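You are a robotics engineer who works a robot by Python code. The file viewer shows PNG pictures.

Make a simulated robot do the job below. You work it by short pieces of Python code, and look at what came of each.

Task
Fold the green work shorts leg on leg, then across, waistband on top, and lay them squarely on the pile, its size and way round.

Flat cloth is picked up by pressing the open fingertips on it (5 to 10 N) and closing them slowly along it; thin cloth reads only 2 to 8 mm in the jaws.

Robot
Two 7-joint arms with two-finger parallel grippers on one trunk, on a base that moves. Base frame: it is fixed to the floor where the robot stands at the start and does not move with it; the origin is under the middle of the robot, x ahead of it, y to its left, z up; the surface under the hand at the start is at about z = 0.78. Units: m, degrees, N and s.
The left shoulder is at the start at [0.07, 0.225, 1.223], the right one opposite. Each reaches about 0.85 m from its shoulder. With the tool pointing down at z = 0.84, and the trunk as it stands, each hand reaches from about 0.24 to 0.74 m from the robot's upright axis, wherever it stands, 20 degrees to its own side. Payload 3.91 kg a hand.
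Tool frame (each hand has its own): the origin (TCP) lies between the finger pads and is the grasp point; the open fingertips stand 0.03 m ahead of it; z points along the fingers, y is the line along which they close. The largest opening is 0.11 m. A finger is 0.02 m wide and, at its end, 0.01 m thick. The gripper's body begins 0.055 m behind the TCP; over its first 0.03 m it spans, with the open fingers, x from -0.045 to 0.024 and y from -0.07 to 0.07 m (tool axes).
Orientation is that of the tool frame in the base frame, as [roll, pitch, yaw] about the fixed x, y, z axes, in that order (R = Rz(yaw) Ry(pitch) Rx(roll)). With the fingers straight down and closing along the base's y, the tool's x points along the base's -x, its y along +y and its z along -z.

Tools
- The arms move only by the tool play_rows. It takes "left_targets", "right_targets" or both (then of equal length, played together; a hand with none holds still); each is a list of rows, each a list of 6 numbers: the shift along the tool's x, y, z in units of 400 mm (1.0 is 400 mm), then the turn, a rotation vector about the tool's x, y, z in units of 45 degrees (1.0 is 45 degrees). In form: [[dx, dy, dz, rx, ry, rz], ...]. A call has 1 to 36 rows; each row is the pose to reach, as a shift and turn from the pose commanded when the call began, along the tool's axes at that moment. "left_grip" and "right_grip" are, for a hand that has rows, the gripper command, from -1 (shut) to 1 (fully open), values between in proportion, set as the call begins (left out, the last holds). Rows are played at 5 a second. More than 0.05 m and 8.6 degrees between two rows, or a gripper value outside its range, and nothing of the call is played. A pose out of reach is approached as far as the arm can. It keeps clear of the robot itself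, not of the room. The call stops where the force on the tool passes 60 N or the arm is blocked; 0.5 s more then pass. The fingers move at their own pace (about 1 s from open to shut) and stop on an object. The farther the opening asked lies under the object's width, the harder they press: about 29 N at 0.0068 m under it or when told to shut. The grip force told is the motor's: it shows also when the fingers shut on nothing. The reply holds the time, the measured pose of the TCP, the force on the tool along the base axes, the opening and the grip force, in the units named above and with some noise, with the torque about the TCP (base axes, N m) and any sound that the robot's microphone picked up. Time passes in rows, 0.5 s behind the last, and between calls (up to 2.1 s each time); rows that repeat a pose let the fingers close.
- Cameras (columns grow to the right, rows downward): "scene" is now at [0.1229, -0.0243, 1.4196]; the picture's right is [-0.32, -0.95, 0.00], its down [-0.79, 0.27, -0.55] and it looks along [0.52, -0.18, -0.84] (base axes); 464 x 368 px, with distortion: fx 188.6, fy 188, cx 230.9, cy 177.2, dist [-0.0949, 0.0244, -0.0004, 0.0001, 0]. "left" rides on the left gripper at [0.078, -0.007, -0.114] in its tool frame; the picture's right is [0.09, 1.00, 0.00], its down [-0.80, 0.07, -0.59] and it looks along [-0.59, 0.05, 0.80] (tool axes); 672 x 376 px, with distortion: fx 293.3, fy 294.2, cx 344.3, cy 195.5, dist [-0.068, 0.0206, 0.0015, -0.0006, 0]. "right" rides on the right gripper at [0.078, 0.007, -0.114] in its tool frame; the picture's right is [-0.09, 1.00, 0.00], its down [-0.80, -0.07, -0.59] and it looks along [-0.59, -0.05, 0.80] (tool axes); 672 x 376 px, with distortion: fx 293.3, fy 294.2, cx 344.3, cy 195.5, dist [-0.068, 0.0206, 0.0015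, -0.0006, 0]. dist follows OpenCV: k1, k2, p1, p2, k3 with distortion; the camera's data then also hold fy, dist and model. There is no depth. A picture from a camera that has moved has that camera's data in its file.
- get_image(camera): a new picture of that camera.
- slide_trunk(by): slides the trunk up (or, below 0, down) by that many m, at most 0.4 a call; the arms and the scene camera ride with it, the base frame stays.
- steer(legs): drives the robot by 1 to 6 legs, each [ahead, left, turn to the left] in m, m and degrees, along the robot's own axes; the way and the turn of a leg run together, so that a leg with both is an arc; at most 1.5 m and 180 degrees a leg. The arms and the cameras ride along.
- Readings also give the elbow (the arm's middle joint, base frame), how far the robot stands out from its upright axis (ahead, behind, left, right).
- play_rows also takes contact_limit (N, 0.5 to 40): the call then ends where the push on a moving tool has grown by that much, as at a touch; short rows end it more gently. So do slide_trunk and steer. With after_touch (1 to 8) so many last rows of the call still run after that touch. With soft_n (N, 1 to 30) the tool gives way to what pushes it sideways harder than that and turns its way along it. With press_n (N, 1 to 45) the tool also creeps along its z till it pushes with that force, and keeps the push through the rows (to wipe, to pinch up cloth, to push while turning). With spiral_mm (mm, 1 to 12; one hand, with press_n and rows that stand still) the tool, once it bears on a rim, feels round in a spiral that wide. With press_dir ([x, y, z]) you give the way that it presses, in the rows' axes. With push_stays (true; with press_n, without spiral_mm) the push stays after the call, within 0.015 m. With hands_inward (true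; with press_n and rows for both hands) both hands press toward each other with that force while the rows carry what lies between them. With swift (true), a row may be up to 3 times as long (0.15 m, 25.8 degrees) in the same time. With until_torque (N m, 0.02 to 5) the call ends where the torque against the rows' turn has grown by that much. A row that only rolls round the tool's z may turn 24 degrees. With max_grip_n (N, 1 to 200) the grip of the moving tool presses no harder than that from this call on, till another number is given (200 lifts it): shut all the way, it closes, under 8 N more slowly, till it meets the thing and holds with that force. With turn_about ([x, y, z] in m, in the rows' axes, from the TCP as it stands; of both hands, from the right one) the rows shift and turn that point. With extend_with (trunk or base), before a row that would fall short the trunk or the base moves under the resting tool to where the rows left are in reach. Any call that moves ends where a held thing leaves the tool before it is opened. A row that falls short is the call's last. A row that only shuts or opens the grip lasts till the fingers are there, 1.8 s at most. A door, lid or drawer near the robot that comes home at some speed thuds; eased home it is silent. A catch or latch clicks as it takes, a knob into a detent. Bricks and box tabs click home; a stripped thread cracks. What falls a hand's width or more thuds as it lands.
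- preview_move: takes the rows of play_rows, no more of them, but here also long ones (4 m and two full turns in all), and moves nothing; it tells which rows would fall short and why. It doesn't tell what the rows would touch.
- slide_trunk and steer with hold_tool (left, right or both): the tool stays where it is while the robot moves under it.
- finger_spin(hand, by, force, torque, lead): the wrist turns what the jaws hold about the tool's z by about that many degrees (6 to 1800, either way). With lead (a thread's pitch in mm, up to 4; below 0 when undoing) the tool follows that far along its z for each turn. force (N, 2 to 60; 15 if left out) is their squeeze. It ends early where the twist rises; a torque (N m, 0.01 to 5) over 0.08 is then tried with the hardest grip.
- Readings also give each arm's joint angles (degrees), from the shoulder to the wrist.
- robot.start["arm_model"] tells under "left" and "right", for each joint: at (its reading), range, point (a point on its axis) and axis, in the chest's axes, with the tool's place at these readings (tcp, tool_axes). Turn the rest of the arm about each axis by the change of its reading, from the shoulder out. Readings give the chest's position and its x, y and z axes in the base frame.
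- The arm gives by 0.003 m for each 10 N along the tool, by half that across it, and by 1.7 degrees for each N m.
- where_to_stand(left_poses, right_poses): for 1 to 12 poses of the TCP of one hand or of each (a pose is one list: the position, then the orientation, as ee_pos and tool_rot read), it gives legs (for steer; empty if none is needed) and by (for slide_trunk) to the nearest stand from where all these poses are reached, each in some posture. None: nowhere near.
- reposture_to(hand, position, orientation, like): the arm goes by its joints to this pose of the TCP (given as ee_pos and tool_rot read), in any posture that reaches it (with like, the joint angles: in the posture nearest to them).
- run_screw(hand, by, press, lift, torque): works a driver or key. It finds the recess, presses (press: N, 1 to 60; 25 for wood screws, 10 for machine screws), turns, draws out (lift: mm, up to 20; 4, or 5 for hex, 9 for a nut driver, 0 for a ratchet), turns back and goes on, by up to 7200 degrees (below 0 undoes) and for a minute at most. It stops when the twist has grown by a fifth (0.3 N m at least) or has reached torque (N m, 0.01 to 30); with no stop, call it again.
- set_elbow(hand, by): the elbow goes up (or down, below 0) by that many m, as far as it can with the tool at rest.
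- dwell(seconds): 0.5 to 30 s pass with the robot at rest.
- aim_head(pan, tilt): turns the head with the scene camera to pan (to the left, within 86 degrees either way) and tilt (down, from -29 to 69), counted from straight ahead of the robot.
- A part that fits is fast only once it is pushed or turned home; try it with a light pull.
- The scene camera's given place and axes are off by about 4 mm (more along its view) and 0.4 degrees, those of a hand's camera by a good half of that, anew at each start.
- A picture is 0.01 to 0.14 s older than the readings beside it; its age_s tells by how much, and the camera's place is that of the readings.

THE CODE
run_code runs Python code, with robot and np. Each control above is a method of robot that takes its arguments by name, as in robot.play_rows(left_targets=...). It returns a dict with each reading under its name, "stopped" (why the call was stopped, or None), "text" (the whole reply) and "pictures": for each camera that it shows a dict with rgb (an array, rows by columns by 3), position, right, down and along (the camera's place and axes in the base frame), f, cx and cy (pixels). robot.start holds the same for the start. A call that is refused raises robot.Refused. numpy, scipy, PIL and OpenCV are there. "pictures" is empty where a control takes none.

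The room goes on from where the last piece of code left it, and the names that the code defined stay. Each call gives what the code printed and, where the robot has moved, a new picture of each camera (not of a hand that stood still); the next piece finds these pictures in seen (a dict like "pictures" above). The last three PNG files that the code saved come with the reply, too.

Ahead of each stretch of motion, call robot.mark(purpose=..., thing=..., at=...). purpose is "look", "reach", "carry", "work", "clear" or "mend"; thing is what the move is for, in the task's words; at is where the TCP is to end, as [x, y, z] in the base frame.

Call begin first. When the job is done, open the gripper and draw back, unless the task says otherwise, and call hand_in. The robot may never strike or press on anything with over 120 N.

Request:
begin()

```text
The code runs in /workdir/runs/start0.
t: 0.0
left_ee_pos: [0.5062, 0.0746, 1.0434]
left_tool_rot: [180.0, -0.1, -180.0]
left_force: [0.0, 0.0, 0.0]
left_ft_torque: [0.0, 0.0, 0.0]
left_finger_gap: 0.11
left_grasp_force: 0.1
left_joint angles: [118.9, 19.1, -113.9, 91.1, -75.7, 26.8, 159.7]
left_elbow: [0.327, 0.306, 1.356]
right_ee_pos: [0.4224, -0.3086, 1.1078]
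right_tool_rot: [-179.9, 0.0, 180.0]
right_force: [0.0, 0.0, 0.0]
right_ft_torque: [0.0, 0.0, 0.0]
right_finger_gap: 0.11
right_grasp_force: 0.1
right_joint angles: [-18.2, 133.4, 27.0, 115.6, -71.7, 36.8, 139.3]
right_elbow: [0.154, -0.437, 1.419]
trunk travel left (down, up): [-0.718, 0.222]
robot x, y, heading: [0.0006, 0.0026, -0.1]
stands out: [0.56, 0.26, 0.38, 0.52]
chest position: [0.0049, -0.0013, 1.2225]
chest axes: [[1.0, 0.0, -0.004], [0.0, 1.0, 0.001], [0.004, -0.001, 1.0]]
head pan, tilt: [-18.7, 56.6]
at 0 s; pictures: scene, right, left
```

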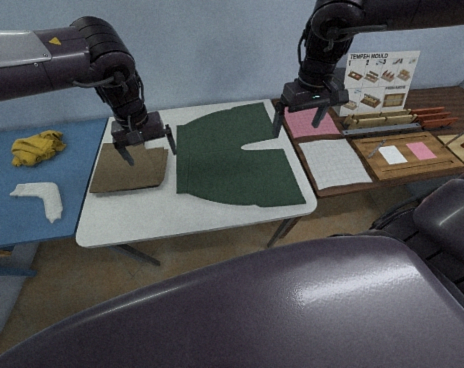

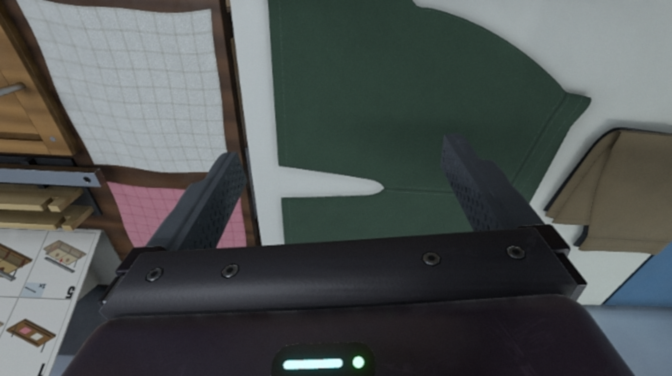

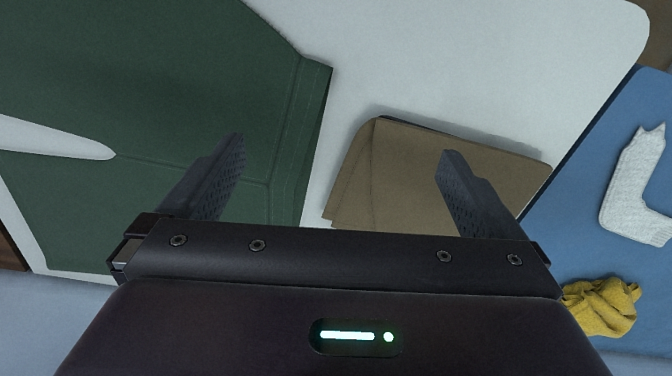

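```python
import cv2, json
from PIL import Image
print(robot.start.keys())
P=robot.start['pictures']
for k,v in P.items():
    print(k,{a:(b if a!='rgb' else b.shape) for a,b in v.items()})
im=P['scene']['rgb']
Image.fromarray(im[80:270,60:340]).resize((1400,950),Image.LANCZOS).save('s.png')
Image.fromarray(P['left']['rgb']).resize((1344,752),Image.LANCZOS).save('l.png')
Image.fromarray(P['right']['rgb']).resize((1344,752),Image.LANCZOS).save('r.png')
print(robot.start['arm_model'])
```

```text
dict_keys(['stopped', 'text', 't', 'left_ee_pos', 'left_tool_rot', 'left_force', 'left_ft_torque', 'left_finger_gap', 'left_grasp_force', 'left_joint angles', 'left_elbow', 'right_ee_pos', 'right_tool_rot', 'right_force', 'right_ft_torque', 'right_finger_gap', 'right_grasp_force', 'right_joint angles', 'right_elbow', 'trunk travel left (down, up)', 'robot x, y, heading', 'stands out', 'chest position', 'chest axes', 'head pan, tilt', 'pictures', 'arm_model'])
scene {'position': array([ 0.1229, -0.0243,  1.4196]), 'right': array([-3.207e-01, -9.472e-01,  3.000e-04]), 'down': array([-0.7934,  0.2684, -0.5464]), 'along': array([ 0.5175, -0.1754, -0.8375]), 'f': 188.6, 'cx': 230.9, 'cy': 177.2, 'fy': 188.0, 'dist': array([-0.0949,  0.0244, -0.0004,  0.0001,  0.    ]), 'model': 'radial', 'age_s': 0.023, 'rgb': (368, 464, 3)}
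right {'position': array([ 0.3455, -0.3017,  1.2223]), 'right': array([ 0.0878,  0.9961, -0.0036]), 'down': array([ 0.8016, -0.0685,  0.5939]), 'along': array([ 0.5913, -0.0551, -0.8045]), 'f': 293.3, 'cx': 344.3, 'cy': 195.5, 'fy': 294.2, 'dist': array([-0.068 ,  0.0206,  0.0015, -0.0006,  0.    ]), 'model': 'radial', 'age_s': 0.04, 'rgb': (376, 672, 3)}
left {'position': array([0.4287, 0.0676, 1.1568]), 'right': array([-8.820e-02,  9.961e-01, -8.000e-04]), 'down': array([0.8027, 0.0716, 0.5922]), 'along': array([ 0.5899,  0.0516, -0.8058]), 'f': 293.3, 'cx': 344.3, 'cy': 195.5, 'fy': 294.2, 'dist': array([-0.068 ,  0.0206,  0.0015, -0.0006,  0.    ]), 'model': 'radial', 'age_s': 0.032, 'rgb': (376, 672, 3)}
{'left': {'at': [118.93, 19.08, -113.9, 91.11, -75.72, 26.84, 159.7], 'range': [[-66.0, 170.0], [-23.0, 147.0], [-147.0, 147.0], [2.0, 144.0], [-84.0, 84.0], [-115.0, 115.0], [-172.0, 172.0]], 'point': [[0.0651, 0.1563, 0.0003], [0.0651, 0.2263, 0.0002], [0.1394, 0.2557, 0.0416], [0.3219, 0.3072, 0.1341], [0.4646, 0.0654, 0.0816], [0.4968, 0.077, 0.0149], [0.4971, 0.0769, -0.0401]], 'axis': [[0.0, -1.0, 0.001], [-0.4873, 0.0009, 0.8733], [-0.8253, -0.3274, -0.4601], [0.3298, 0.382, -0.8633], [-0.834, -0.3106, -0.456], [-0.3473, 0.9377, -0.0034], [-0.0059, 0.0015, 1.0]], 'slides': [False, False, False, False, False, False, False], 'tcp': [0.4979, 0.0767, -0.1751], 'tool_axes': [[-1.0, -0.0005, -0.0059], [-0.0004, 1.0, -0.0015], [0.0059, -0.0015, -1.0]]}, 'right': {'at': [-18.25, 133.37, 27.04, 115.62, -71.68, 36.84, 139.28], 'range': [[-66.0, 170.0], [-23.0, 147.0], [-147.0, 147.0], [2.0, 144.0], [-84.0, 84.0], [-115.0, 115.0], [-172.0, 172.0]], 'point': [[0.0651, -0.1537, 0.0006], [0.0651, -0.2237, 0.0007], [0.0843, -0.2891, 0.0595], [0.1479, -0.4354, 0.1976], [0.3776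, -0.276, 0.139], [0.4122, -0.3056, 0.0793], [0.4126, -0.3058, 0.0243]], 'axis': [[0.0, -1.0, 0.001], [-0.9509, 0.0003, 0.3094], [0.2124, -0.7263, 0.6537], [-0.232, 0.6124, 0.7557], [0.6021, -0.5198, 0.6061], [0.6523, 0.7579, 0.0021], [0.0076, -0.0038, -1.0]], 'slides': [False, False, False, False, False, False, False], 'tcp': [0.4136, -0.3063, -0.1106], 'tool_axes': [[-1.0, -0.0001, -0.0076], [-0.0001, 1.0, -0.0038], [0.0076, -0.0038, -1.0]]}}
at 0 s; pictures: s.png, l.png, r.png
```

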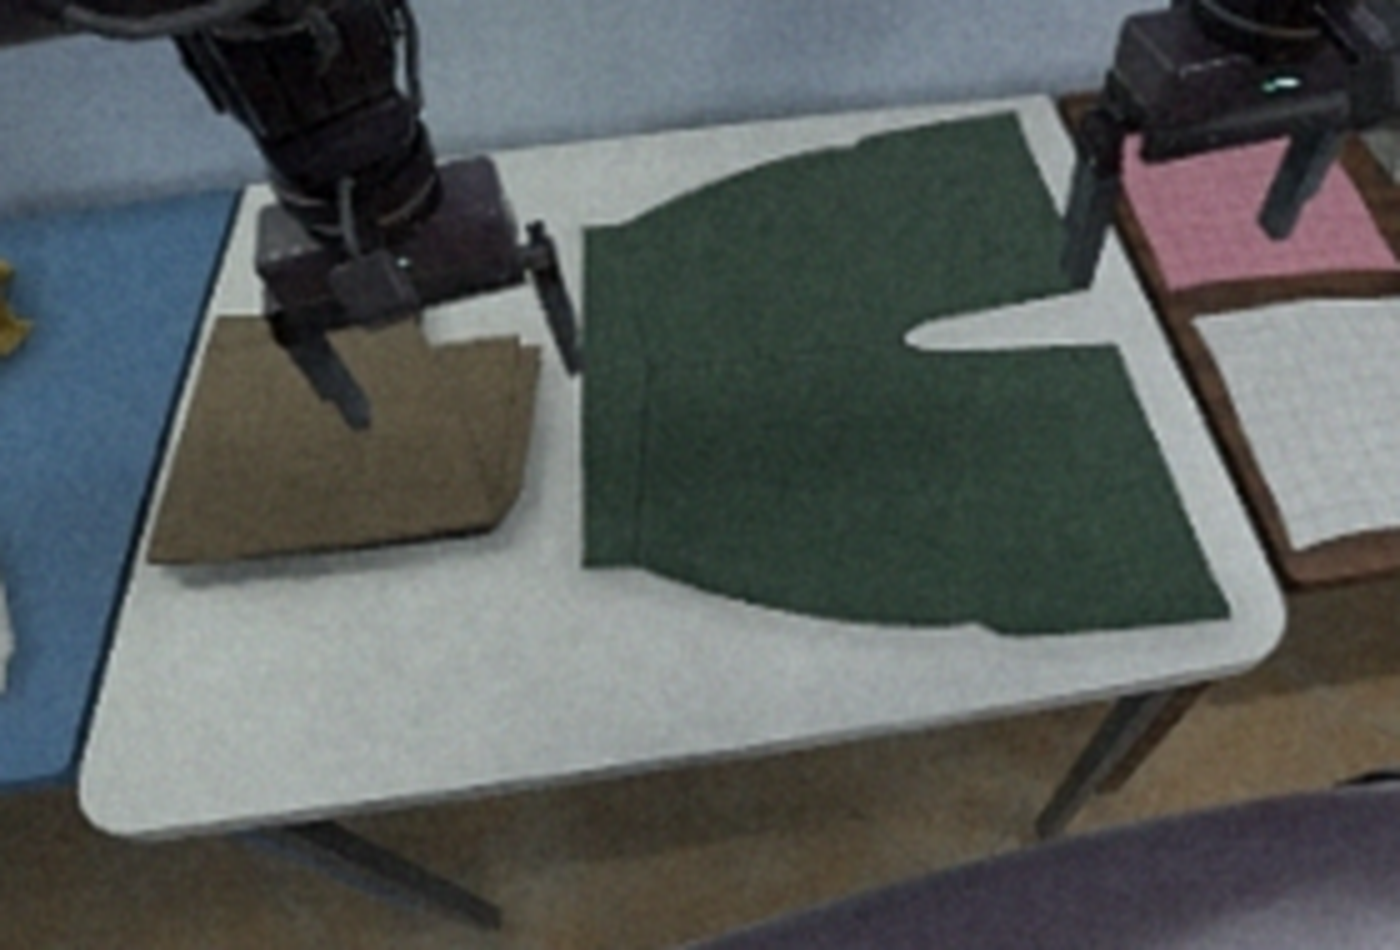

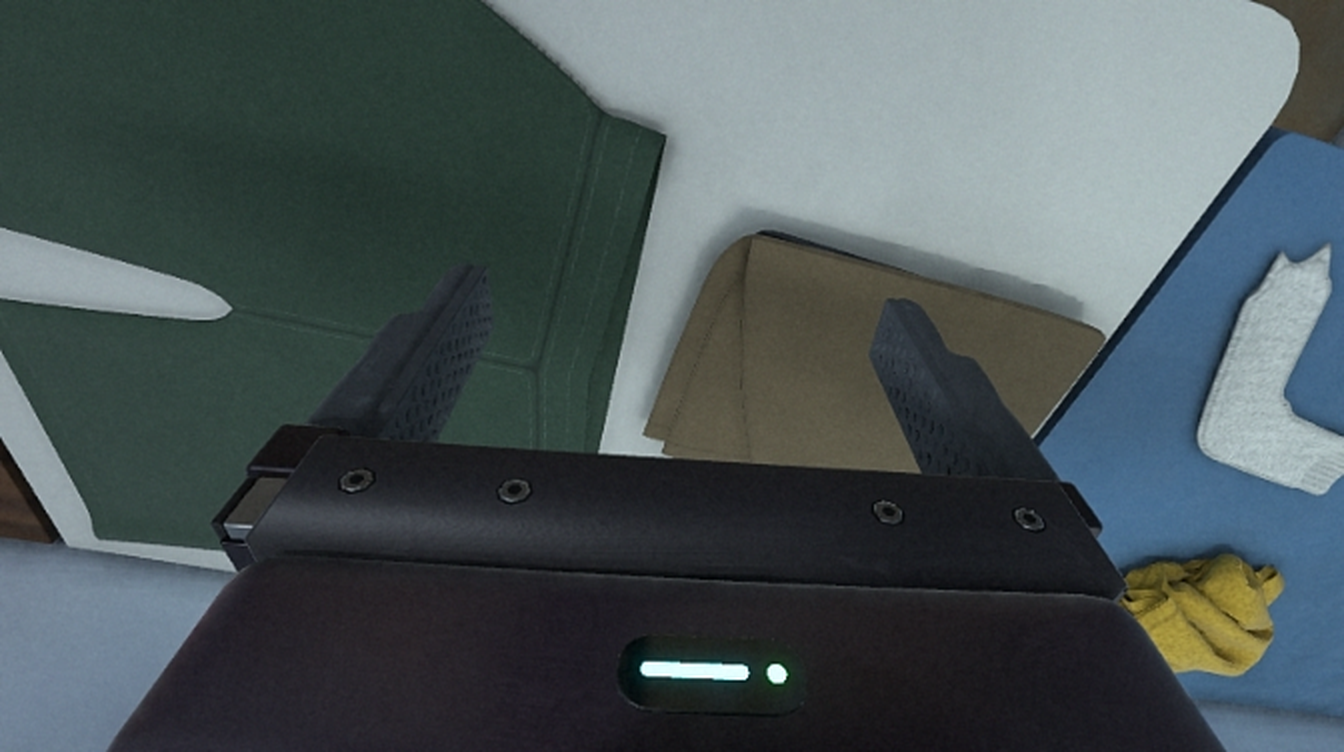

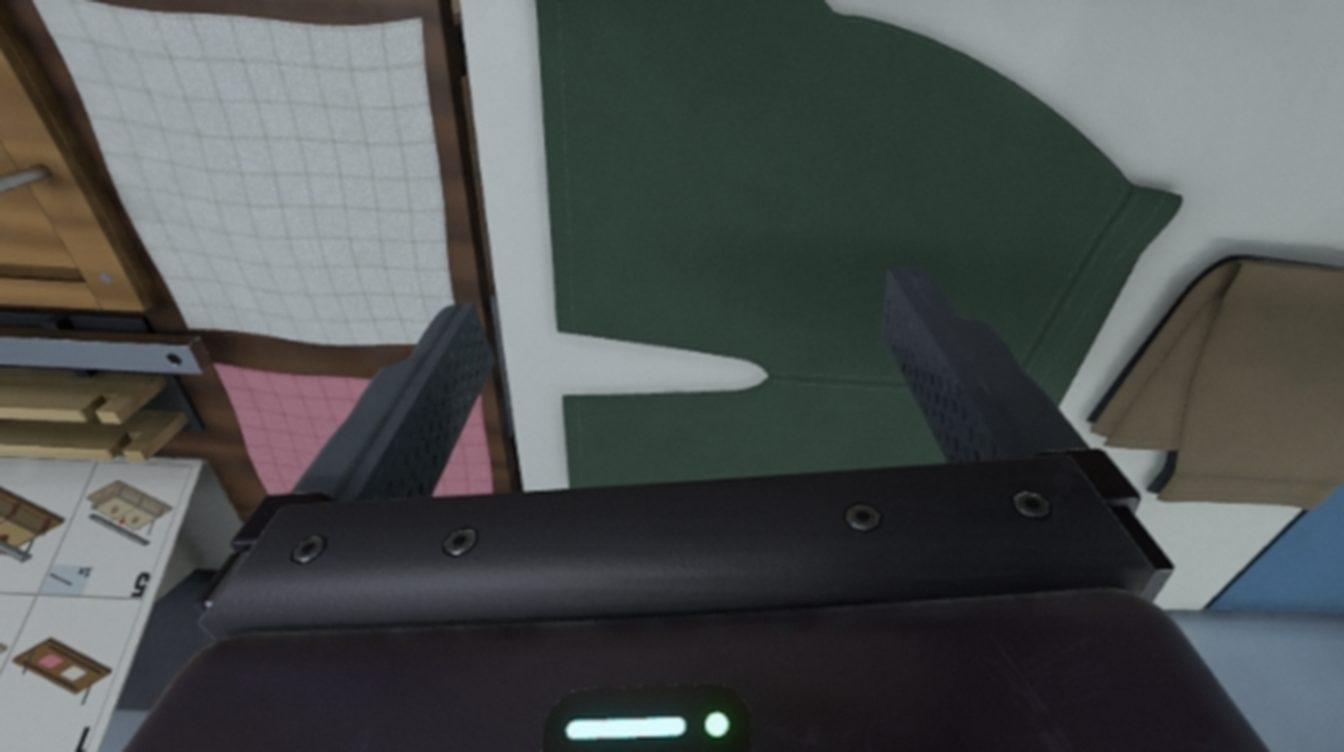

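```python
from scipy.spatial.transform import Rotation as Rot
def proj(c,X):
    X=np.asarray(X,float)-c['position']
    x=X@c['right'];y=X@c['down'];z=X@c['along']
    a=x/z;b=y/z;k1,k2,p1,p2,k3=c['dist'];r2=a*a+b*b
    d=1+k1*r2+k2*r2**2+k3*r2**3
    aa=a*d+2*p1*a*b+p2*(r2+2*a*a);bb=b*d+p1*(r2+2*b*b)+2*p2*a*b
    u=c['f']*aa+c['cx'];v=c['fy']*bb+c['cy']
    bad=(z<=0.01)|(r2>4)
    return np.stack([np.where(bad,-1e4,u),np.where(bad,-1e4,v)],-1)
def ray(c,u,v):
    K=np.array([[c['f'],0,c['cx']],[0,c['fy'],c['cy']],[0,0,1]])
    p=cv2.undistortPointsIter(np.array([[[u,v]]],float),K,c['dist'],None,None,(3,100,1e-9))[0,0]
    d=p[0]*c['right']+p[1]*c['down']+c['along'];return d/np.linalg.norm(d)
def onz(c,u,v,z):
    d=ray(c,u,v);return c['position']+d*(z-c['position'][2])/d[2]
def tri(obs):
    A=np.zeros((3,3));b=np.zeros(3)
    for c,u,v in obs:
        d=ray(c,u,v);M=np.eye(3)-np.outer(d,d);A+=M;b+=M@c['position']
    X=np.linalg.solve(A,b)
    return X,[np.round(proj(c,X)-[u,v],1) for c,u,v in obs]
def top(c,z=0.78,xr=(0.25,1.0),yr=(-0.55,0.45),s=1300,grid=True,gain=1.3,name=None):
    H=int((xr[1]-xr[0])*s);W=int((yr[1]-yr[0])*s)
    xs=xr[1]-(np.arange(H))/s;ys=yr[1]-(np.arange(W))/s
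    X=np.stack([np.repeat(xs[:,None],W,1),np.repeat(ys[None],H,0),np.full((H,W),z)],-1)
    uv=proj(c,X).astype(np.float32)
    o=cv2.remap(c['rgb'],uv[...,0],uv[...,1],cv2.INTER_CUBIC)
    o=np.clip(255*(o/255.)**(1/gain),0,255).astype(np.uint8)
    if grid:
        g=o.copy()
        for x in np.arange(np.ceil(xr[0]*20)/20,xr[1],0.05):
            r=int(round((xr[1]-x)*s));cv2.line(g,(0,r),(W,r),(255,255,0),1);cv2.putText(o,'%.2f'%x,(2,r-2),0,0.45,(255,0,0),1);cv2.putText(g,'%.2f'%x,(2,r-2),0,0.45,(255,0,0),1)
        for y in np.arange(np.ceil(yr[0]*20)/20,yr[1],0.05):
            r=int(round((yr[1]-y)*s));cv2.line(g,(r,0),(r,H),(255,255,0),1);cv2.putText(o,'%.2f'%y,(r+2,12),0,0.45,(255,0,0),1);cv2.putText(g,'%.2f'%y,(r+2,12),0,0.45,(255,0,0),1)
        o=cv2.addWeighted(o,0.8,g,0.2,0)
    if name: Image.fromarray(o).save(name)
    return o
top(P['scene'],name='s.png');top(P['left'],name='l.png');top(P['right'],name='r.png')
S,L,R=P['scene'],P['left'],P['right']
def sc(u,v): return (S,60+(u+.5)/5-.5,80+(v+.5)/5-.5)
def lc(u,v): return (L,(u+.5)/2-.5,(v+.5)/2-.5)
def rc(u,v): return (R,(u+.5)/2-.5,(v+.5)/2-.5)
print('crotch',tri([sc(905,340),lc(232,309),rc(768,376)]))
print('waist near',tri([sc(583,566),lc(666,135),rc(1183,198)]))
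print('hem near inner',tri([sc(1116,346),rc(559,331)]))
print('hem far outer',tri([sc(1017,113),lc(95,538)]))
print('pile near right',tri([sc(497,524),lc(755,234),rc(1235,259)]))
print('pile near left',tri([sc(147,562),lc(1104,334)]))
print('pile far right',tri([sc(541,347),lc(644,434),rc(1091,428)]))
print('pile far left',tri([sc(217,317),rc(1312,509)]))
```

```text
crotch (array([ 0.66071687, -0.2561566 ,  0.7761024 ]), [array([ 0.6, -0.4]), array([1.4, 0.1]), array([ 0.8, -0.6])])
waist near (array([0.51196411, 0.06229982, 0.78856892]), [array([ 0.5, -0.1]), array([1.2, 1. ]), array([ 0.7, -0.7])])
hem near inner (array([ 0.61074425, -0.44889645,  0.75129717]), [array([-0.1, -0.2]), array([-0.3, -0.4])])
hem far outer (array([ 0.91989499, -0.47920247,  0.79619641]), [array([-0.1, -0.4]), array([ 0.2, -1. ])])
pile near right (array([0.56567739, 0.1218511 , 0.79429065]), [array([0.1, 0.3]), array([-0.2,  0.3]), array([0.4, 0.6])])
pile near left (array([0.6153947 , 0.3919969 , 0.79826157]), [array([1. , 0.5]), array([1.9, 2.1])])
pile far right (array([0.74131446, 0.06009747, 0.79224394]), [array([0.7, 0.2]), array([ 1.2, -0. ]), array([0.5, 0.9])])
pile far left (array([0.88162768, 0.3535829 , 0.79626025]), [array([0.1, 0.3]), array([0.2, 0.6])])
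at 0 s; pictures: s.png, l.png, r.png
```

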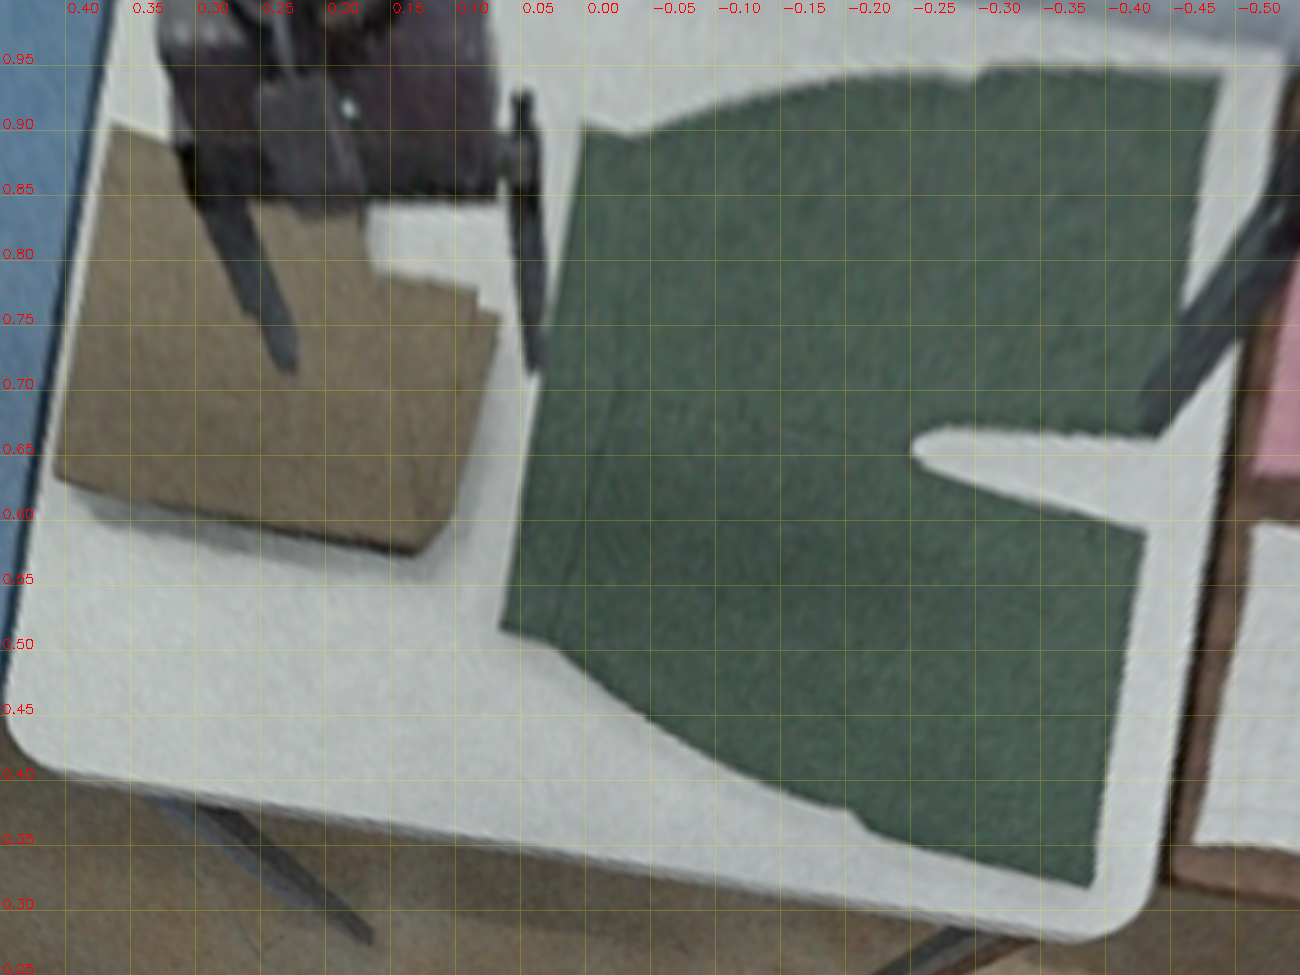

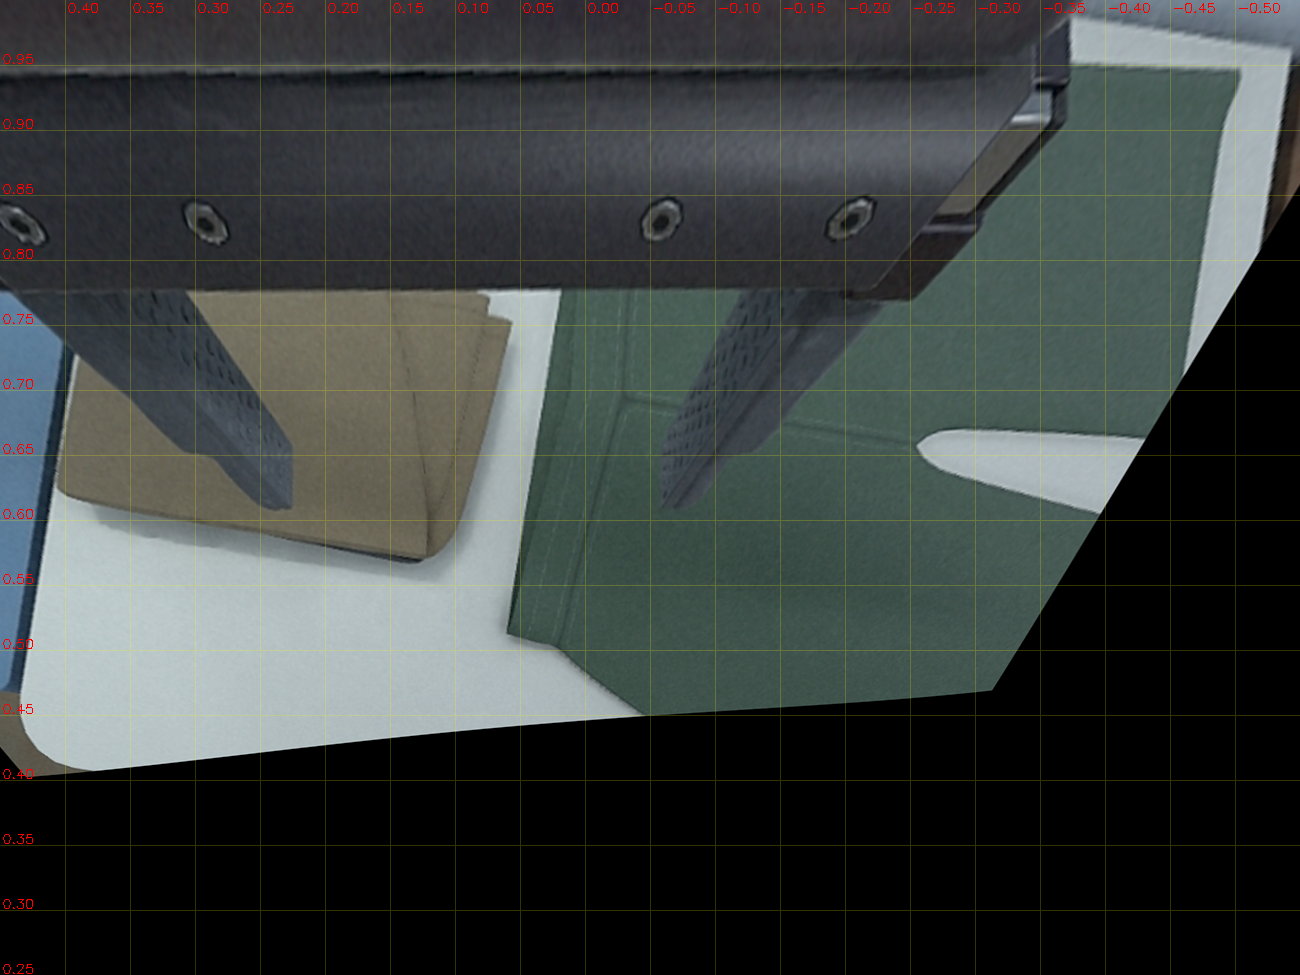

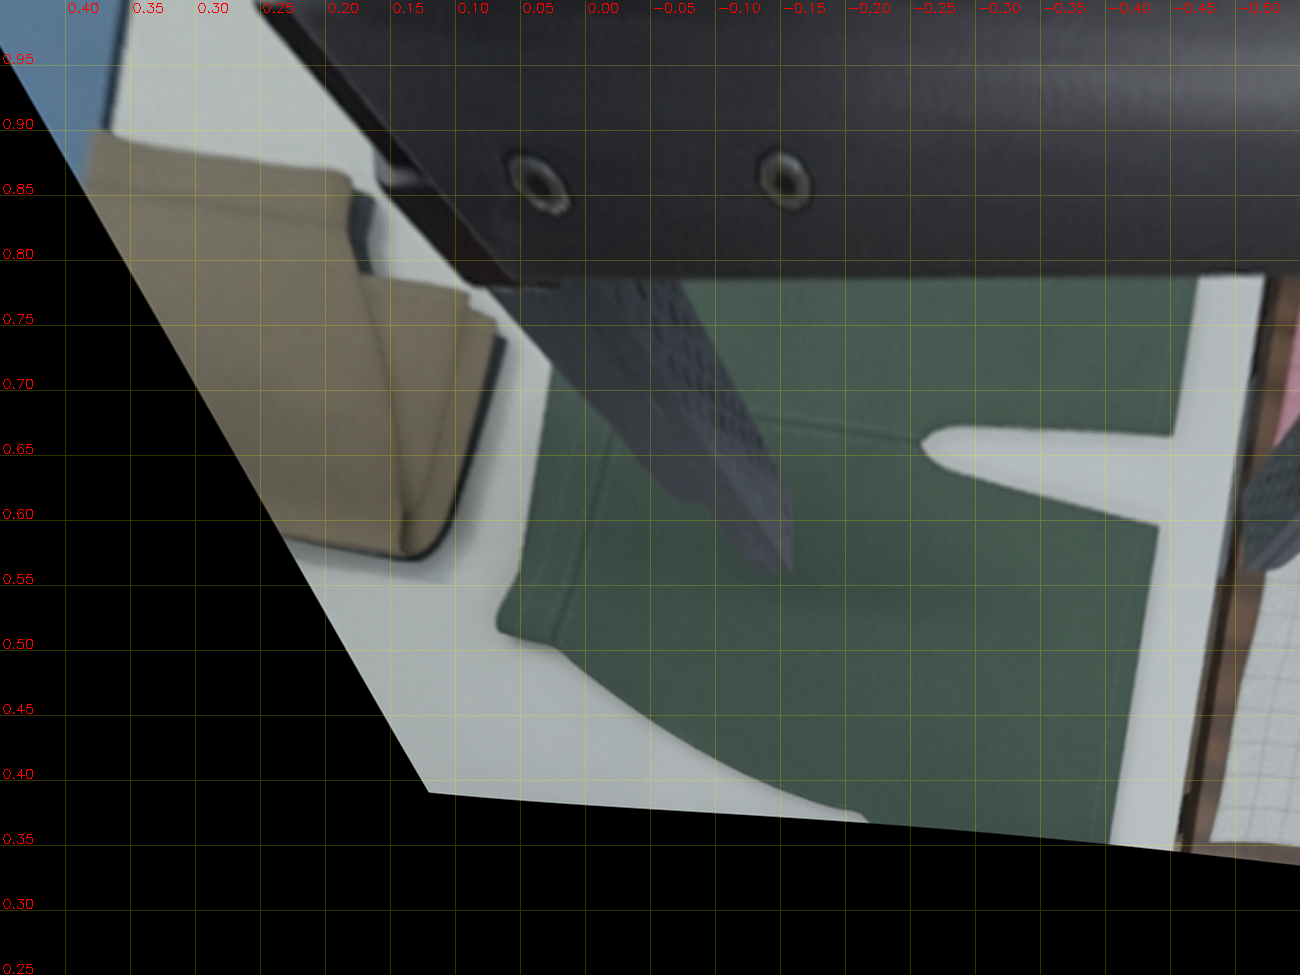

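```python
TH=np.radians(-9.0)
U=np.array([np.cos(TH),np.sin(TH),0]);V=np.array([-np.sin(TH),np.cos(TH),0]);Z=np.array([0,0,1.])
def W(u,v,z): return u*U+v*V+z*Z
def T(p): p=np.asarray(p);return np.array([p@U,p@V,p[2]])
def ori(yaw=0,tilt=0,tdir=0):
    # yaw: about z from table-aligned default (camera toward robot); tilt: fingers lean toward table direction tdir (deg from +u)
    R0=Rot.from_euler('z',np.degrees(TH)+yaw,degrees=True)*Rot.from_matrix(np.diag([-1,1,-1.]))
    d=np.cos(np.radians(tdir))*U+np.sin(np.radians(tdir))*V
    return Rot.from_rotvec(np.cross(-Z,d)*np.radians(tilt))*R0
def pose6(p,R): return list(map(float,p))+list(map(float,R.as_euler('xyz',degrees=True)))
def topT(c,z=0.78,ur=(0.3,1.08),vr=(-0.45,0.55),s=1300,grid=True,gain=1.3,name=None):
    H=int((ur[1]-ur[0])*s);Wd=int((vr[1]-vr[0])*s)
    us=ur[1]-(np.arange(H))/s;vs=vr[1]-(np.arange(Wd))/s
    X=us[:,None,None]*U+vs[None,:,None]*V+z*Z
    uv=proj(c,X).astype(np.float32)
    o=cv2.remap(c['rgb'],uv[...,0],uv[...,1],cv2.INTER_CUBIC)
    o=np.clip(255*(o/255.)**(1/gain),0,255).astype(np.uint8)
    if grid:
        g=o.copy()
        for x in np.arange(np.ceil(ur[0]*20)/20,ur[1],0.05):
            r=int(round((ur[1]-x)*s));cv2.line(g,(0,r),(Wd,r),(255,255,0),1)
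            for q in (o,g): cv2.putText(q,'%.2f'%x,(2,r-2),0,0.45,(255,0,0),1)
        for y in np.arange(np.ceil(vr[0]*20)/20,vr[1],0.05):
            r=int(round((vr[1]-y)*s));cv2.line(g,(r,0),(r,H),(255,255,0),1)
            for q in (o,g): cv2.putText(q,'%.2f'%y,(r+2,12),0,0.45,(255,0,0),1)
        o=cv2.addWeighted(o,0.8,g,0.2,0)
    if name: Image.fromarray(o).save(name)
    return o
def avg(cam,n=8):
    cs=[robot.get_image(camera=cam)['pictures'][cam] for i in range(n)]
    c=dict(cs[-1]);c['rgb']=np.mean([x['rgb'].astype(float) for x in cs],0).round().astype(np.uint8);return c
S0=avg('scene');L0=avg('left',4);R0=avg('right',4)
topT(S0,name='s.png',gain=1.6)
Image.fromarray(np.clip(255*(S0['rgb']/255.)**(1/1.6),0,255).astype(np.uint8)).resize((1392,1104),Image.LANCZOS).save('l.png')
for nm,yl,yr,t in [('B0',0,0,0),('B20',0,0,20),('B35',0,0,35),('A',-90,90,0),('A2',90,-90,0)]:
    for both in (0,1):
        lp=[pose6(W(0.87,0.12,0.81),ori(yl,t))];rp=[pose6(W(0.98,-0.31,0.81),ori(yr,t))]
        if both:
            lp.append(pose6(W(0.52,0.12,0.82),ori(yl,t)));rp.append(pose6(W(0.40,-0.31,0.82),ori(yr,t)))
        r=robot.where_to_stand(left_poses=lp,right_poses=rp);print(nm,both,r['text'])
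```

```text
B0 0 legs: [[0.3, -0.075, 0.0]]
by: -0.2
B0 1 legs: None
by: None
B20 0 legs: [[0.3, -0.075, 0.0]]
by: -0.1
B20 1 legs: [[0.3, -0.075, 0.0]]
by: 0.0
B35 0 legs: [[0.3, -0.075, 0.0]]
by: 0.0
B35 1 legs: [[0.3, -0.075, 0.0]]
by: 0.0
A 0 legs: [[0.3, -0.075, 0.0]]
by: -0.2
A 1 legs: None
by: None
A2 0 legs: [[0.3, -0.075, 0.0]]
by: -0.2
A2 1 legs: None
by: None
at 0 s; pictures: scene, s.png, l.png
```

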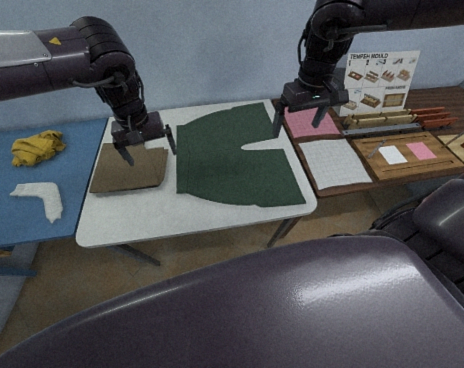

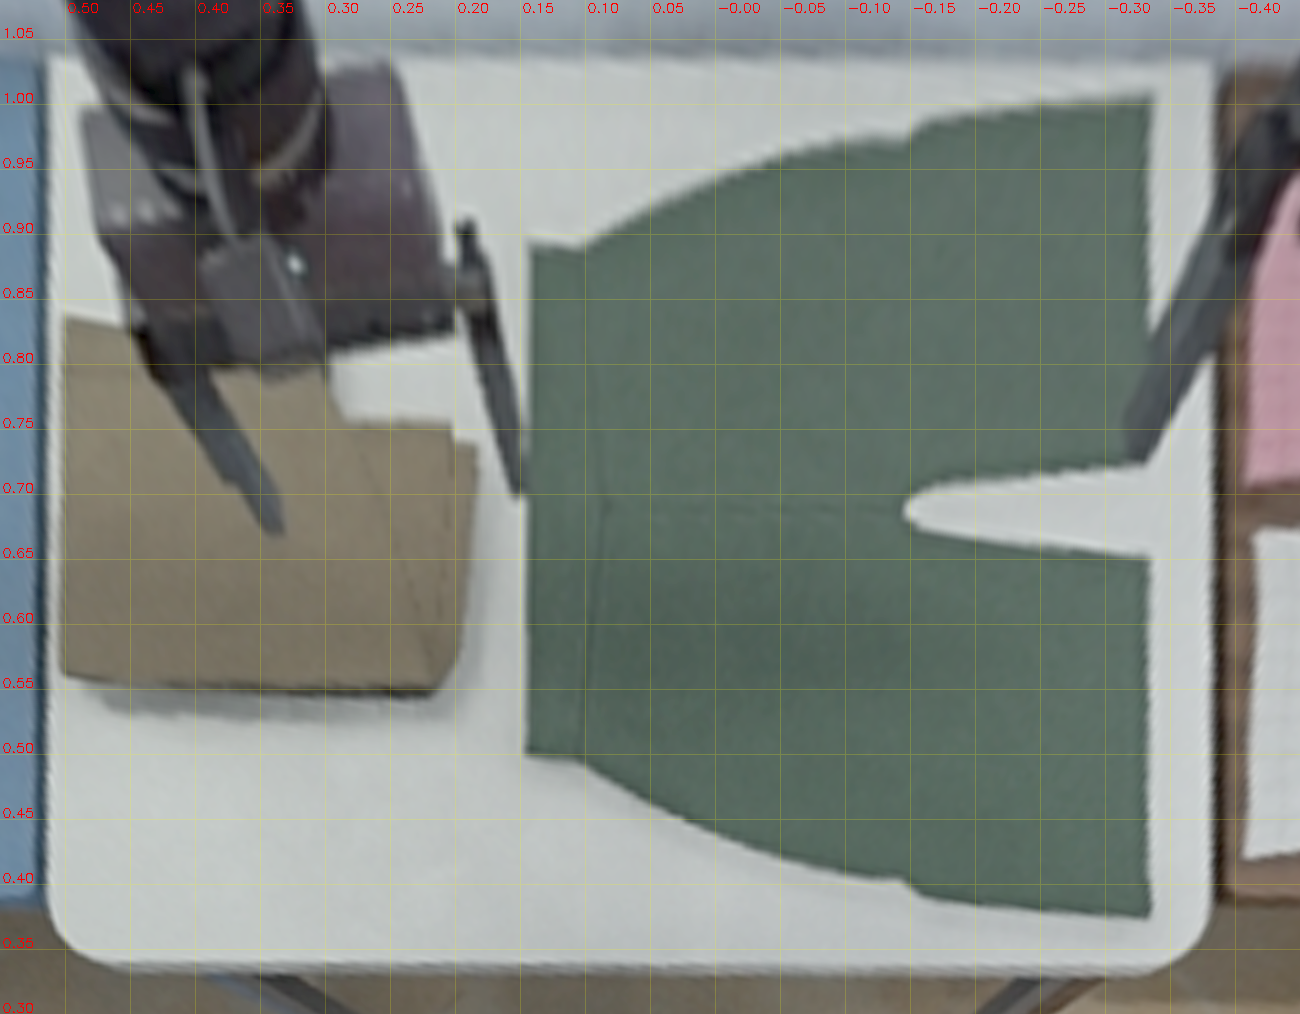

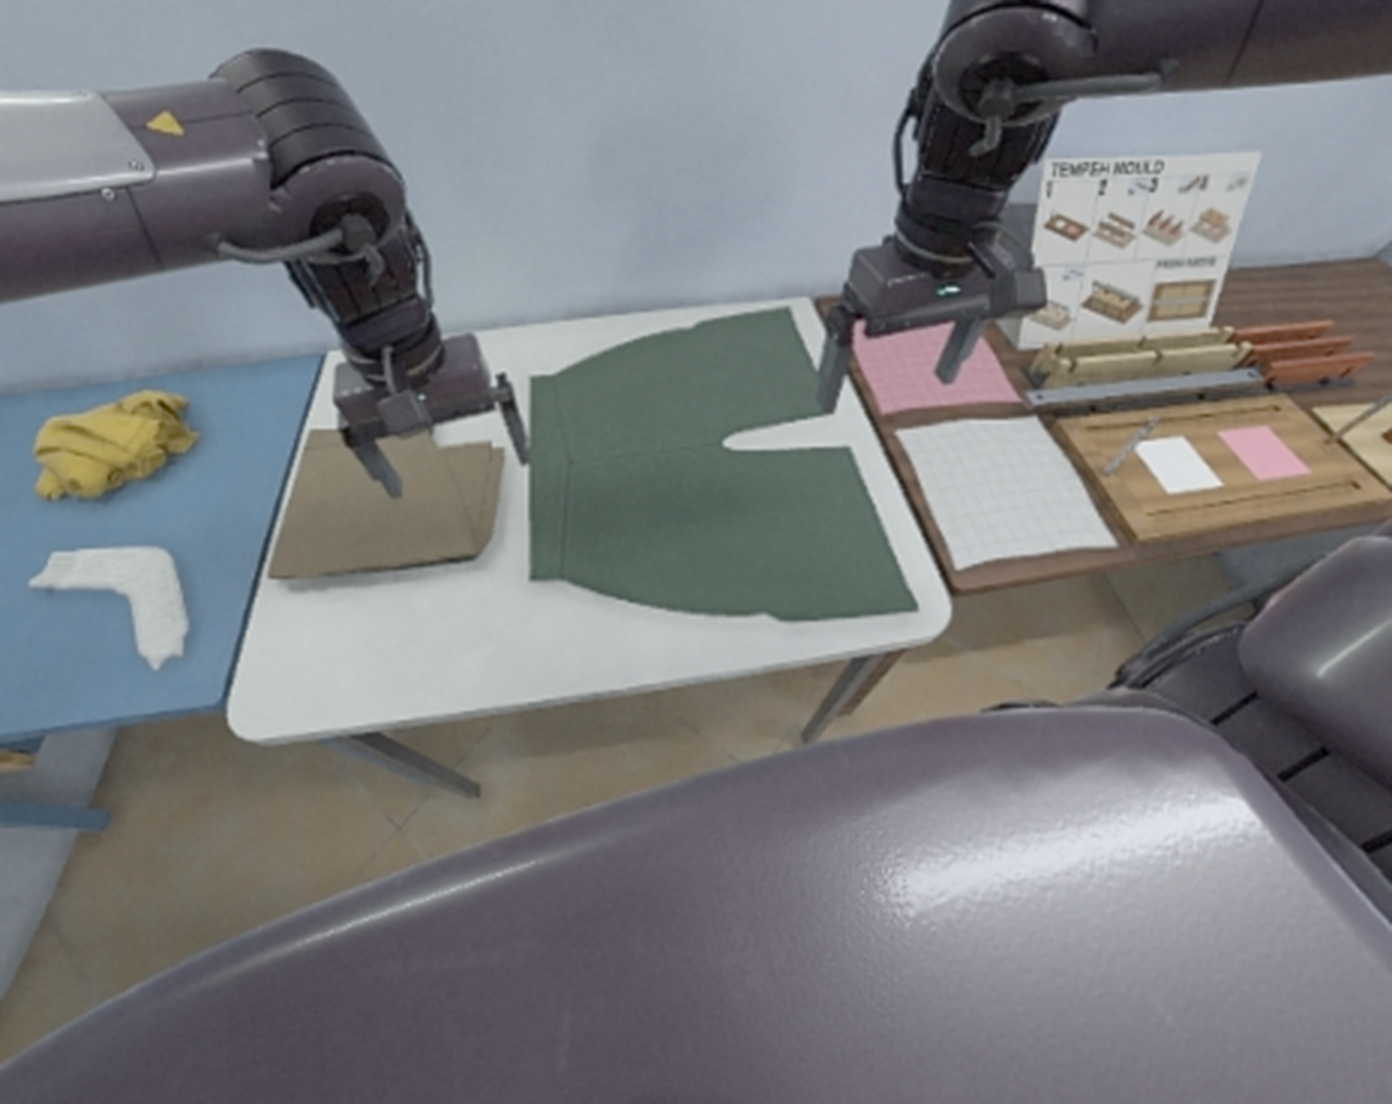

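```python
for nm,(a,b) in dict(legL=(478,792),legR=(805,740),legBrown=(845,712),blue=(108,822)).items():
    print(nm,T(onz(S0,(a+.5)/3-.5,(b+.5)/3-.5,0)).round(3))
AM=robot.start['arm_model']
def fk(hand,q,pts=False):
    m=AM[hand];Rm=np.eye(3);t=np.zeros(3);P_=[]
    for i in range(7):
        a=np.array(m['axis'][i]);a/=np.linalg.norm(a);p=np.array(m['point'][i])
        P_.append(Rm@p+t)
        Ri=Rot.from_rotvec(a*np.radians(q[i]-m['at'][i])).as_matrix()
        t=t+Rm@(p-Ri@p);Rm=Rm@Ri
    pos=Rm@np.array(m['tcp'])+t;Rt=Rm@np.array(m['tool_axes']).T
    return (pos,Rt,P_) if pts else (pos,Rt)
from scipy.optimize import least_squares
def ik(hand,p,Rt,q0,reg=2e-5):
    lo,hi=np.array(AM[hand]['range']).T
    def f(q):
        a,b=fk(hand,q)
        return np.r_[a-p,0.2*Rot.from_matrix(b@Rt.T).as_rotvec(),reg*(q-q0)]
    r=least_squares(f,np.clip(q0,lo+2.1,hi-2.1),bounds=(lo+2,hi-2),x_scale=50)
    return r.x,np.linalg.norm(r.fun[:6])
def tochest(p,Rw,st):
    bu,bv,hd,dz=st
    Rb=Rot.from_euler('z',np.degrees(TH)+hd,degrees=True)
    return Rb.inv().apply(p-W(bu,bv,1.2225+dz))-[0.004,0,0],(Rb.inv()*Rw).as_matrix()
def tcp(tip,Rw): return tip-0.03*Rw.apply([0,0,1])
def ikpath(hand,poses,st,q0=None,n=6):
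    q=np.array(AM[hand]['at'] if q0 is None else q0,float);out=[]
    for p,Rw in poses:
        pc,Rc=tochest(p,Rw,st);p0,R0_=fk(hand,q);dr=Rot.from_matrix(Rc@R0_.T).as_rotvec()
        for s in np.linspace(0,1,n+1)[1:]:
            q,e=ik(hand,p0+(pc-p0)*s,Rot.from_rotvec(dr*s).as_matrix()@R0_,q)
        out.append((q.round(0),round(e,4)))
    return out
for st in [(0.2,-0.05,0,-0.1),(0.2,-0.05,0,-0.2),(0.25,-0.05,0,-0.1),(0.25,-0.05,9,-0.1)]:
  for t in (25,35):
    Rw=ori(0,t);Rl=ori(0,t-10)
    print(st,t,ikpath('right',[(tcp(W(0.99,-0.31,0.78),Rw),Rw)],st),ikpath('left',[(tcp(W(0.88,0.115,0.78),Rl),Rl)],st))
```

```text
legL [0.4   0.465 0.   ]
legR [ 0.392 -0.327  0.   ]
legBrown [ 0.441 -0.445  0.   ]
blue [0.452 1.369 0.   ]
(0.2, -0.05, 0, -0.1) 25 [(array([-64., 145.,  31.,  79., -19.,   6., 141.]), np.float64(0.1117))] [(array([ 100.,   15., -129.,   59.,  -52.,   16.,  141.]), np.float64(0.0))]
(0.2, -0.05, 0, -0.1) 35 [(array([-64., 145.,  29.,  81., -14.,  -0., 141.]), np.float64(0.0994))] [(array([ 102.,   21., -128.,   72.,  -46.,    0.,  145.]), np.float64(0.0))]
(0.2, -0.05, 0, -0.2) 25 [(array([-64., 145.,  43.,  72., -32.,  11., 135.]), np.float64(0.0749))] [(array([ 111.,   16., -127.,   62.,  -61.,   21.,  139.]), np.float64(0.0))]
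(0.2, -0.05, 0, -0.2) 35 [(array([-64., 145.,  41.,  75., -27.,   4., 137.]), np.float64(0.0557))] [(array([ 113.,   23., -125.,   76.,  -55.,    6.,  145.]), np.float64(0.0))]
(0.25, -0.05, 0, -0.1) 25 [(array([-64., 145.,  31.,  82., -22.,   5., 142.]), np.float64(0.0762))] [(array([ 104.,   23., -127.,   76.,  -53.,    8.,  146.]), np.float64(0.0))]
(0.25, -0.05, 0, -0.1) 35 [(array([-64., 145.,  29.,  85., -17.,  -3., 142.]), np.float64(0.0639))] [(array([ 105.,   28., -128.,   87.,  -47.,   -7.,  150.]), np.float64(0.0))]
(0.25, -0.05, 9, -0.1) 25 [(array([-64., 145.,  22.,  76., -23.,  10., 148.]), np.float64(0.0244))] [(array([ 101.,    7., -126.,   64.,  -53.,   13.,  143.]), np.float64(0.0))]
(0.25, -0.05, 9, -0.1) 35 [(array([-64., 145.,  19.,  81., -17.,  -1., 150.]), np.float64(0.012))] [(array([ 102.,   13., -126.,   76.,  -47.,   -2.,  147.]), np.float64(0.0))]
at 0 s; pictures: none, as the robot has not moved
```

```python
for uu in (0.9,0.95,1.0,1.05,1.1,1.2,1.3):
    Rw=ori(0,35)
    r=robot.where_to_stand(right_poses=[pose6(W(uu,-0.2,0.9),Rw)],left_poses=[pose6(W(uu,0.2,0.9),Rw)]);print(uu,r['text'].replace('\n',' '))
rng=np.random.default_rng(0)
def multi(hand,p,Rw,st,n=25):
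    pc,Rc=tochest(p,Rw,st);lo,hi=np.array(AM[hand]['range']).T;out=[]
    for i in range(n):
        q,e=ik(hand,pc,Rc,rng.uniform(lo,hi),reg=1e-6)
        if e<1e-3: out.append((q,fk(hand,q,True)[2][3]))
    return sorted(out,key=lambda x:x[0][0])
for st in [(0.22,-0.02,9,-0.1),(0.26,-0.02,9,-0.05)]:
    Rw=ori(0,35);print(st)
    for q,e in multi('right',tcp(W(0.99,-0.31,0.78),Rw),Rw,st): print(q.round(0),e.round(2))
```

```text
0.9 legs: [[0.225, -0.075, 0.0]] by: -0.1
0.95 legs: [[0.3, -0.075, 0.0]] by: 0.0
1.0 legs: [[0.375, 0.075, 0.0]] by: -0.1
1.05 legs: [[0.375, 0.075, 0.0], [0.0, 0.0, -15.0]] by: -0.1
1.1 legs: [[0.375, 0.075, 0.0]] by: -0.2
1.2 legs: None by: None
1.3 legs: None by: None
(0.22, -0.02, 9, -0.1)
[ 35.  19.  10.  65. -32. -65.  27.] [ 0.25 -0.32 -0.22]
[ 37.   3.  22.  68.  10. -69. -24.] [ 0.26 -0.24 -0.23]
[ 39.  -0.  25.  67.  20. -68. -36.] [ 0.27 -0.23 -0.22]
[ 42.  -3.  28.  66.  28. -66. -47.] [ 0.28 -0.22 -0.21]
[ 53.  44. -42.  60. -52. -34.  81.] [ 0.25 -0.42 -0.12]
[  70.  -15.   75.   60.   52.  -36. -105.] [ 0.34 -0.16 -0.09]
[ 73.  50. -81.  61. -47. -17. 102.] [ 0.27 -0.44 -0.06]
[ 101.   43. -134.   65.  -30.    0.  130.] [ 0.29 -0.42  0.03]
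[ 103.   41. -140.   66.  -28.    2.  134.] [ 0.3  -0.41  0.04]
[ 105.    0.  145.   66.   28.    2. -159.] [ 0.36 -0.24  0.06]
[ 105.    0.  145.   66.   28.    2. -159.] [ 0.36 -0.24  0.06]
(0.26, -0.02, 9, -0.05)
[ 27.  31.  -5.  70. -43. -52.  53.] [ 0.2  -0.38 -0.22]
[ 38. -11.  38.  72.  32. -61. -59.] [ 0.26 -0.18 -0.22]
[ 45.  50. -46.  69. -46. -32.  86.] [ 0.22 -0.44 -0.13]
[ 56.  54. -66.  70. -43. -25.  97.] [ 0.23 -0.45 -0.1 ]
[ 65.  55. -80.  71. -41. -21. 103.] [ 0.24 -0.46 -0.08]
[ 69.  55. -86.  71. -39. -19. 106.] [ 0.24 -0.46 -0.07]
[  72.  -20.   90.   69.   46.  -33. -116.] [ 0.34 -0.14 -0.09]
[ 75.  55. -97.  71. -37. -16. 111.] [ 0.25 -0.46 -0.05]
[ 76.  54. -98.  71. -37. -16. 111.] [ 0.25 -0.46 -0.05]
[  89.   52. -120.   72.  -31.  -11.  121.] [ 0.27 -0.45 -0.01]
[  91.   51. -123.   73.  -30.  -10.  124.] [ 0.27 -0.45 -0.01]
[  99.   46. -139.   73.  -24.   -6.  133.] [ 0.28 -0.43  0.02]
at 0 s; pictures: scene
```

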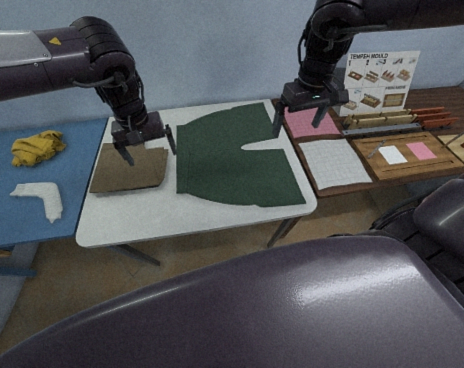

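```python
b=T([0.29,-0.075,0]);st=(b[0],b[1],9,0.0);print(st)
for t in (15,20,25,30):
    Rw=ori(0,t)
    print(t,ikpath('right',[(tcp(W(0.995,-0.305,0.78),Rw),Rw)],st,q0=[95,45,-125,72,-30,-10,125]),ikpath('left',[(tcp(W(0.88,0.115,0.78),Rw),Rw)],st))
Rw=ori(0,25)
pre=tcp(W(0.90,-0.305,0.92),Rw)-np.array([0.29,-0.075,0]);print(pre)
q0=np.array(AM['right']['at'])
for q,e in multi('right',pre,Rw,(0,0,9,0),30):
    if q[2]<-60:
        pts=np.array([fk('right',q0+(q-q0)*s)[0] for s in np.linspace(0,1,21)])
        lin=pts[0]+np.linspace(0,1,21)[:,None]*(pts[-1]-pts[0])
        print(q.round(0),e.round(2),np.linalg.norm(pts-lin,axis=1).max().round(2),pts.min(0).round(2),pts.max(0).round(2))
def rowsfrom(p0,R0_,poses):
    return [list(map(float,np.r_[R0_.inv().apply(p-p0)/0.4,np.degrees((R0_.inv()*Rr).as_rotvec())/45])) for p,Rr in poses]
CMD={h:(np.array(robot.start[h+'_ee_pos']),Rot.from_euler('xyz',robot.start[h+'_tool_rot'],degrees=True)) for h in('left','right')}
print(robot.preview_move(right_targets=rowsfrom(*CMD['right'],[(pre,Rw),(tcp(W(0.995,-0.305,0.78),Rw)-np.array([0.29,-0.075,0]),Rw)]))['text'])
```

```text
(np.float64(0.29816220365060725), np.float64(-0.028710630682968384), 9, 0.0)
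15 [(array([  88.,   37., -127.,   55.,  -44.,   11.,  127.]), np.float64(0.0))] [(array([  92.,    7., -129.,   69.,  -46.,    2.,  148.]), np.float64(0.0))]
20 [(array([  88.,   41., -126.,   62.,  -39.,    4.,  128.]), np.float64(0.0))] [(array([  92.,    9., -129.,   74.,  -43.,   -5.,  150.]), np.float64(0.0))]
25 [(array([  88.,   45., -126.,   68.,  -34.,   -3.,  128.]), np.float64(0.0))] [(array([  92.,   11., -130.,   79.,  -40.,  -12.,  151.]), np.float64(0.0))]
30 [(array([  88.,   48., -127.,   73.,  -29.,   -9.,  128.]), np.float64(0.0))] [(array([  92.,   12., -131.,   83.,  -36.,  -19.,  151.]), np.float64(0.0))]
[ 0.53868454 -0.3650526   0.94718923]
[ 86.  71. -92. 102. -65. -18. 127.] [ 0.18 -0.5  -0.01] 0.15 [ 0.41 -0.47 -0.28] [ 0.53 -0.31 -0.11]
[ 109.   68. -121.  103.  -58.  -13.  132.] [ 0.19 -0.5   0.03] 0.15 [ 0.41 -0.46 -0.29] [ 0.53 -0.31 -0.11]
[ 111.   68. -123.  104.  -57.  -12.  132.] [ 0.19 -0.49  0.04] 0.14 [ 0.41 -0.46 -0.29] [ 0.53 -0.31 -0.11]
right hand would fall short: row 2 (row 2: joint 1, 2 at its end (1 is at the shoulder); short by 0.049 m and 0.0 degrees; another posture of the arm reaches the last pose; with extend_with the robot looks for a place from which the rows are in reach)
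at 0 s; pictures: scene
```

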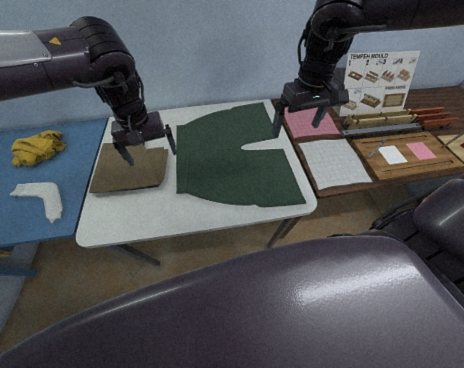

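```python
LAST={}
def upd(r,hands=('left','right')):
    global LAST
    LAST=r
    for h in hands: CMD[h]=(np.array(r[h+'_ee_pos']),Rot.from_euler('xyz',r[h+'_tool_rot'],degrees=True))
def tipof(r,h):
    return np.array(r[h+'_ee_pos'])+0.03*Rot.from_euler('xyz',r[h+'_tool_rot'],degrees=True).apply([0,0,1])
def show(r):
    print('stopped:',r['stopped'],'t',r['t'])
    for h in('left','right'):
        print(h,'tipT',T(tipof(r,h)).round(4),'rot',r[h+'_tool_rot'],'F',r[h+'_force'],'gap',r[h+'_finger_gap'],'gf',r[h+'_grasp_force'],'q',r[h+'_joint angles'])
    print('base',r['robot x, y, heading'],'chest',r['chest position'])
Rw=ori(0,20);drive=np.array([0.29,-0.075,0])
pre=tcp(W(0.92,-0.305,0.93),Rw)-drive
robot.mark(purpose='reach',thing='far hem corner of the green work shorts',at=list(map(float,pre)))
r=robot.reposture_to(hand='right',position=list(map(float,pre)),orientation=pose6(pre,Rw)[3:],like=[100,65,-115,100,-58,-12,130]);upd(r);print(r['text'])
```

```text
t: 5.4
left_ee_pos: [0.5062, 0.0746, 1.0436]
left_tool_rot: [179.9, -0.2, -180.0]
left_force: [0.6, -0.7, -0.4]
left_ft_torque: [0.04, -0.04, 0.0]
left_finger_gap: 0.11
left_grasp_force: 0.0
left_joint angles: [119.3, 19.0, -114.3, 91.3, -75.4, 27.2, 159.9]
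left_elbow: [0.327, 0.3059, 1.357]
right_ee_pos: [0.5604, -0.3685, 0.958]
right_tool_rot: [179.6, 19.9, 170.9]
right_force: [-0.8, 0.7, -0.3]
right_ft_torque: [0.03, -0.17, 0.05]
right_finger_gap: 0.11
right_grasp_force: 0.0
right_joint angles: [101.5, 64.3, -107.3, 95.1, -66.8, -8.2, 128.9]
right_elbow: [0.216, -0.487, 1.246]
trunk travel left (down, up): [-0.718, 0.222]
robot x, y, heading: [0.0006, 0.0026, -0.1]
stands out: [0.59, 0.26, 0.38, 0.56]
chest position: [0.0053, -0.0017, 1.2225]
chest axes: [[1.0, 0.0, -0.0043], [0.0, 1.0, 0.0014], [0.0043, -0.0014, 1.0]]
head pan, tilt: [-18.7, 56.6]
at 5 s; pictures: scene, right
```

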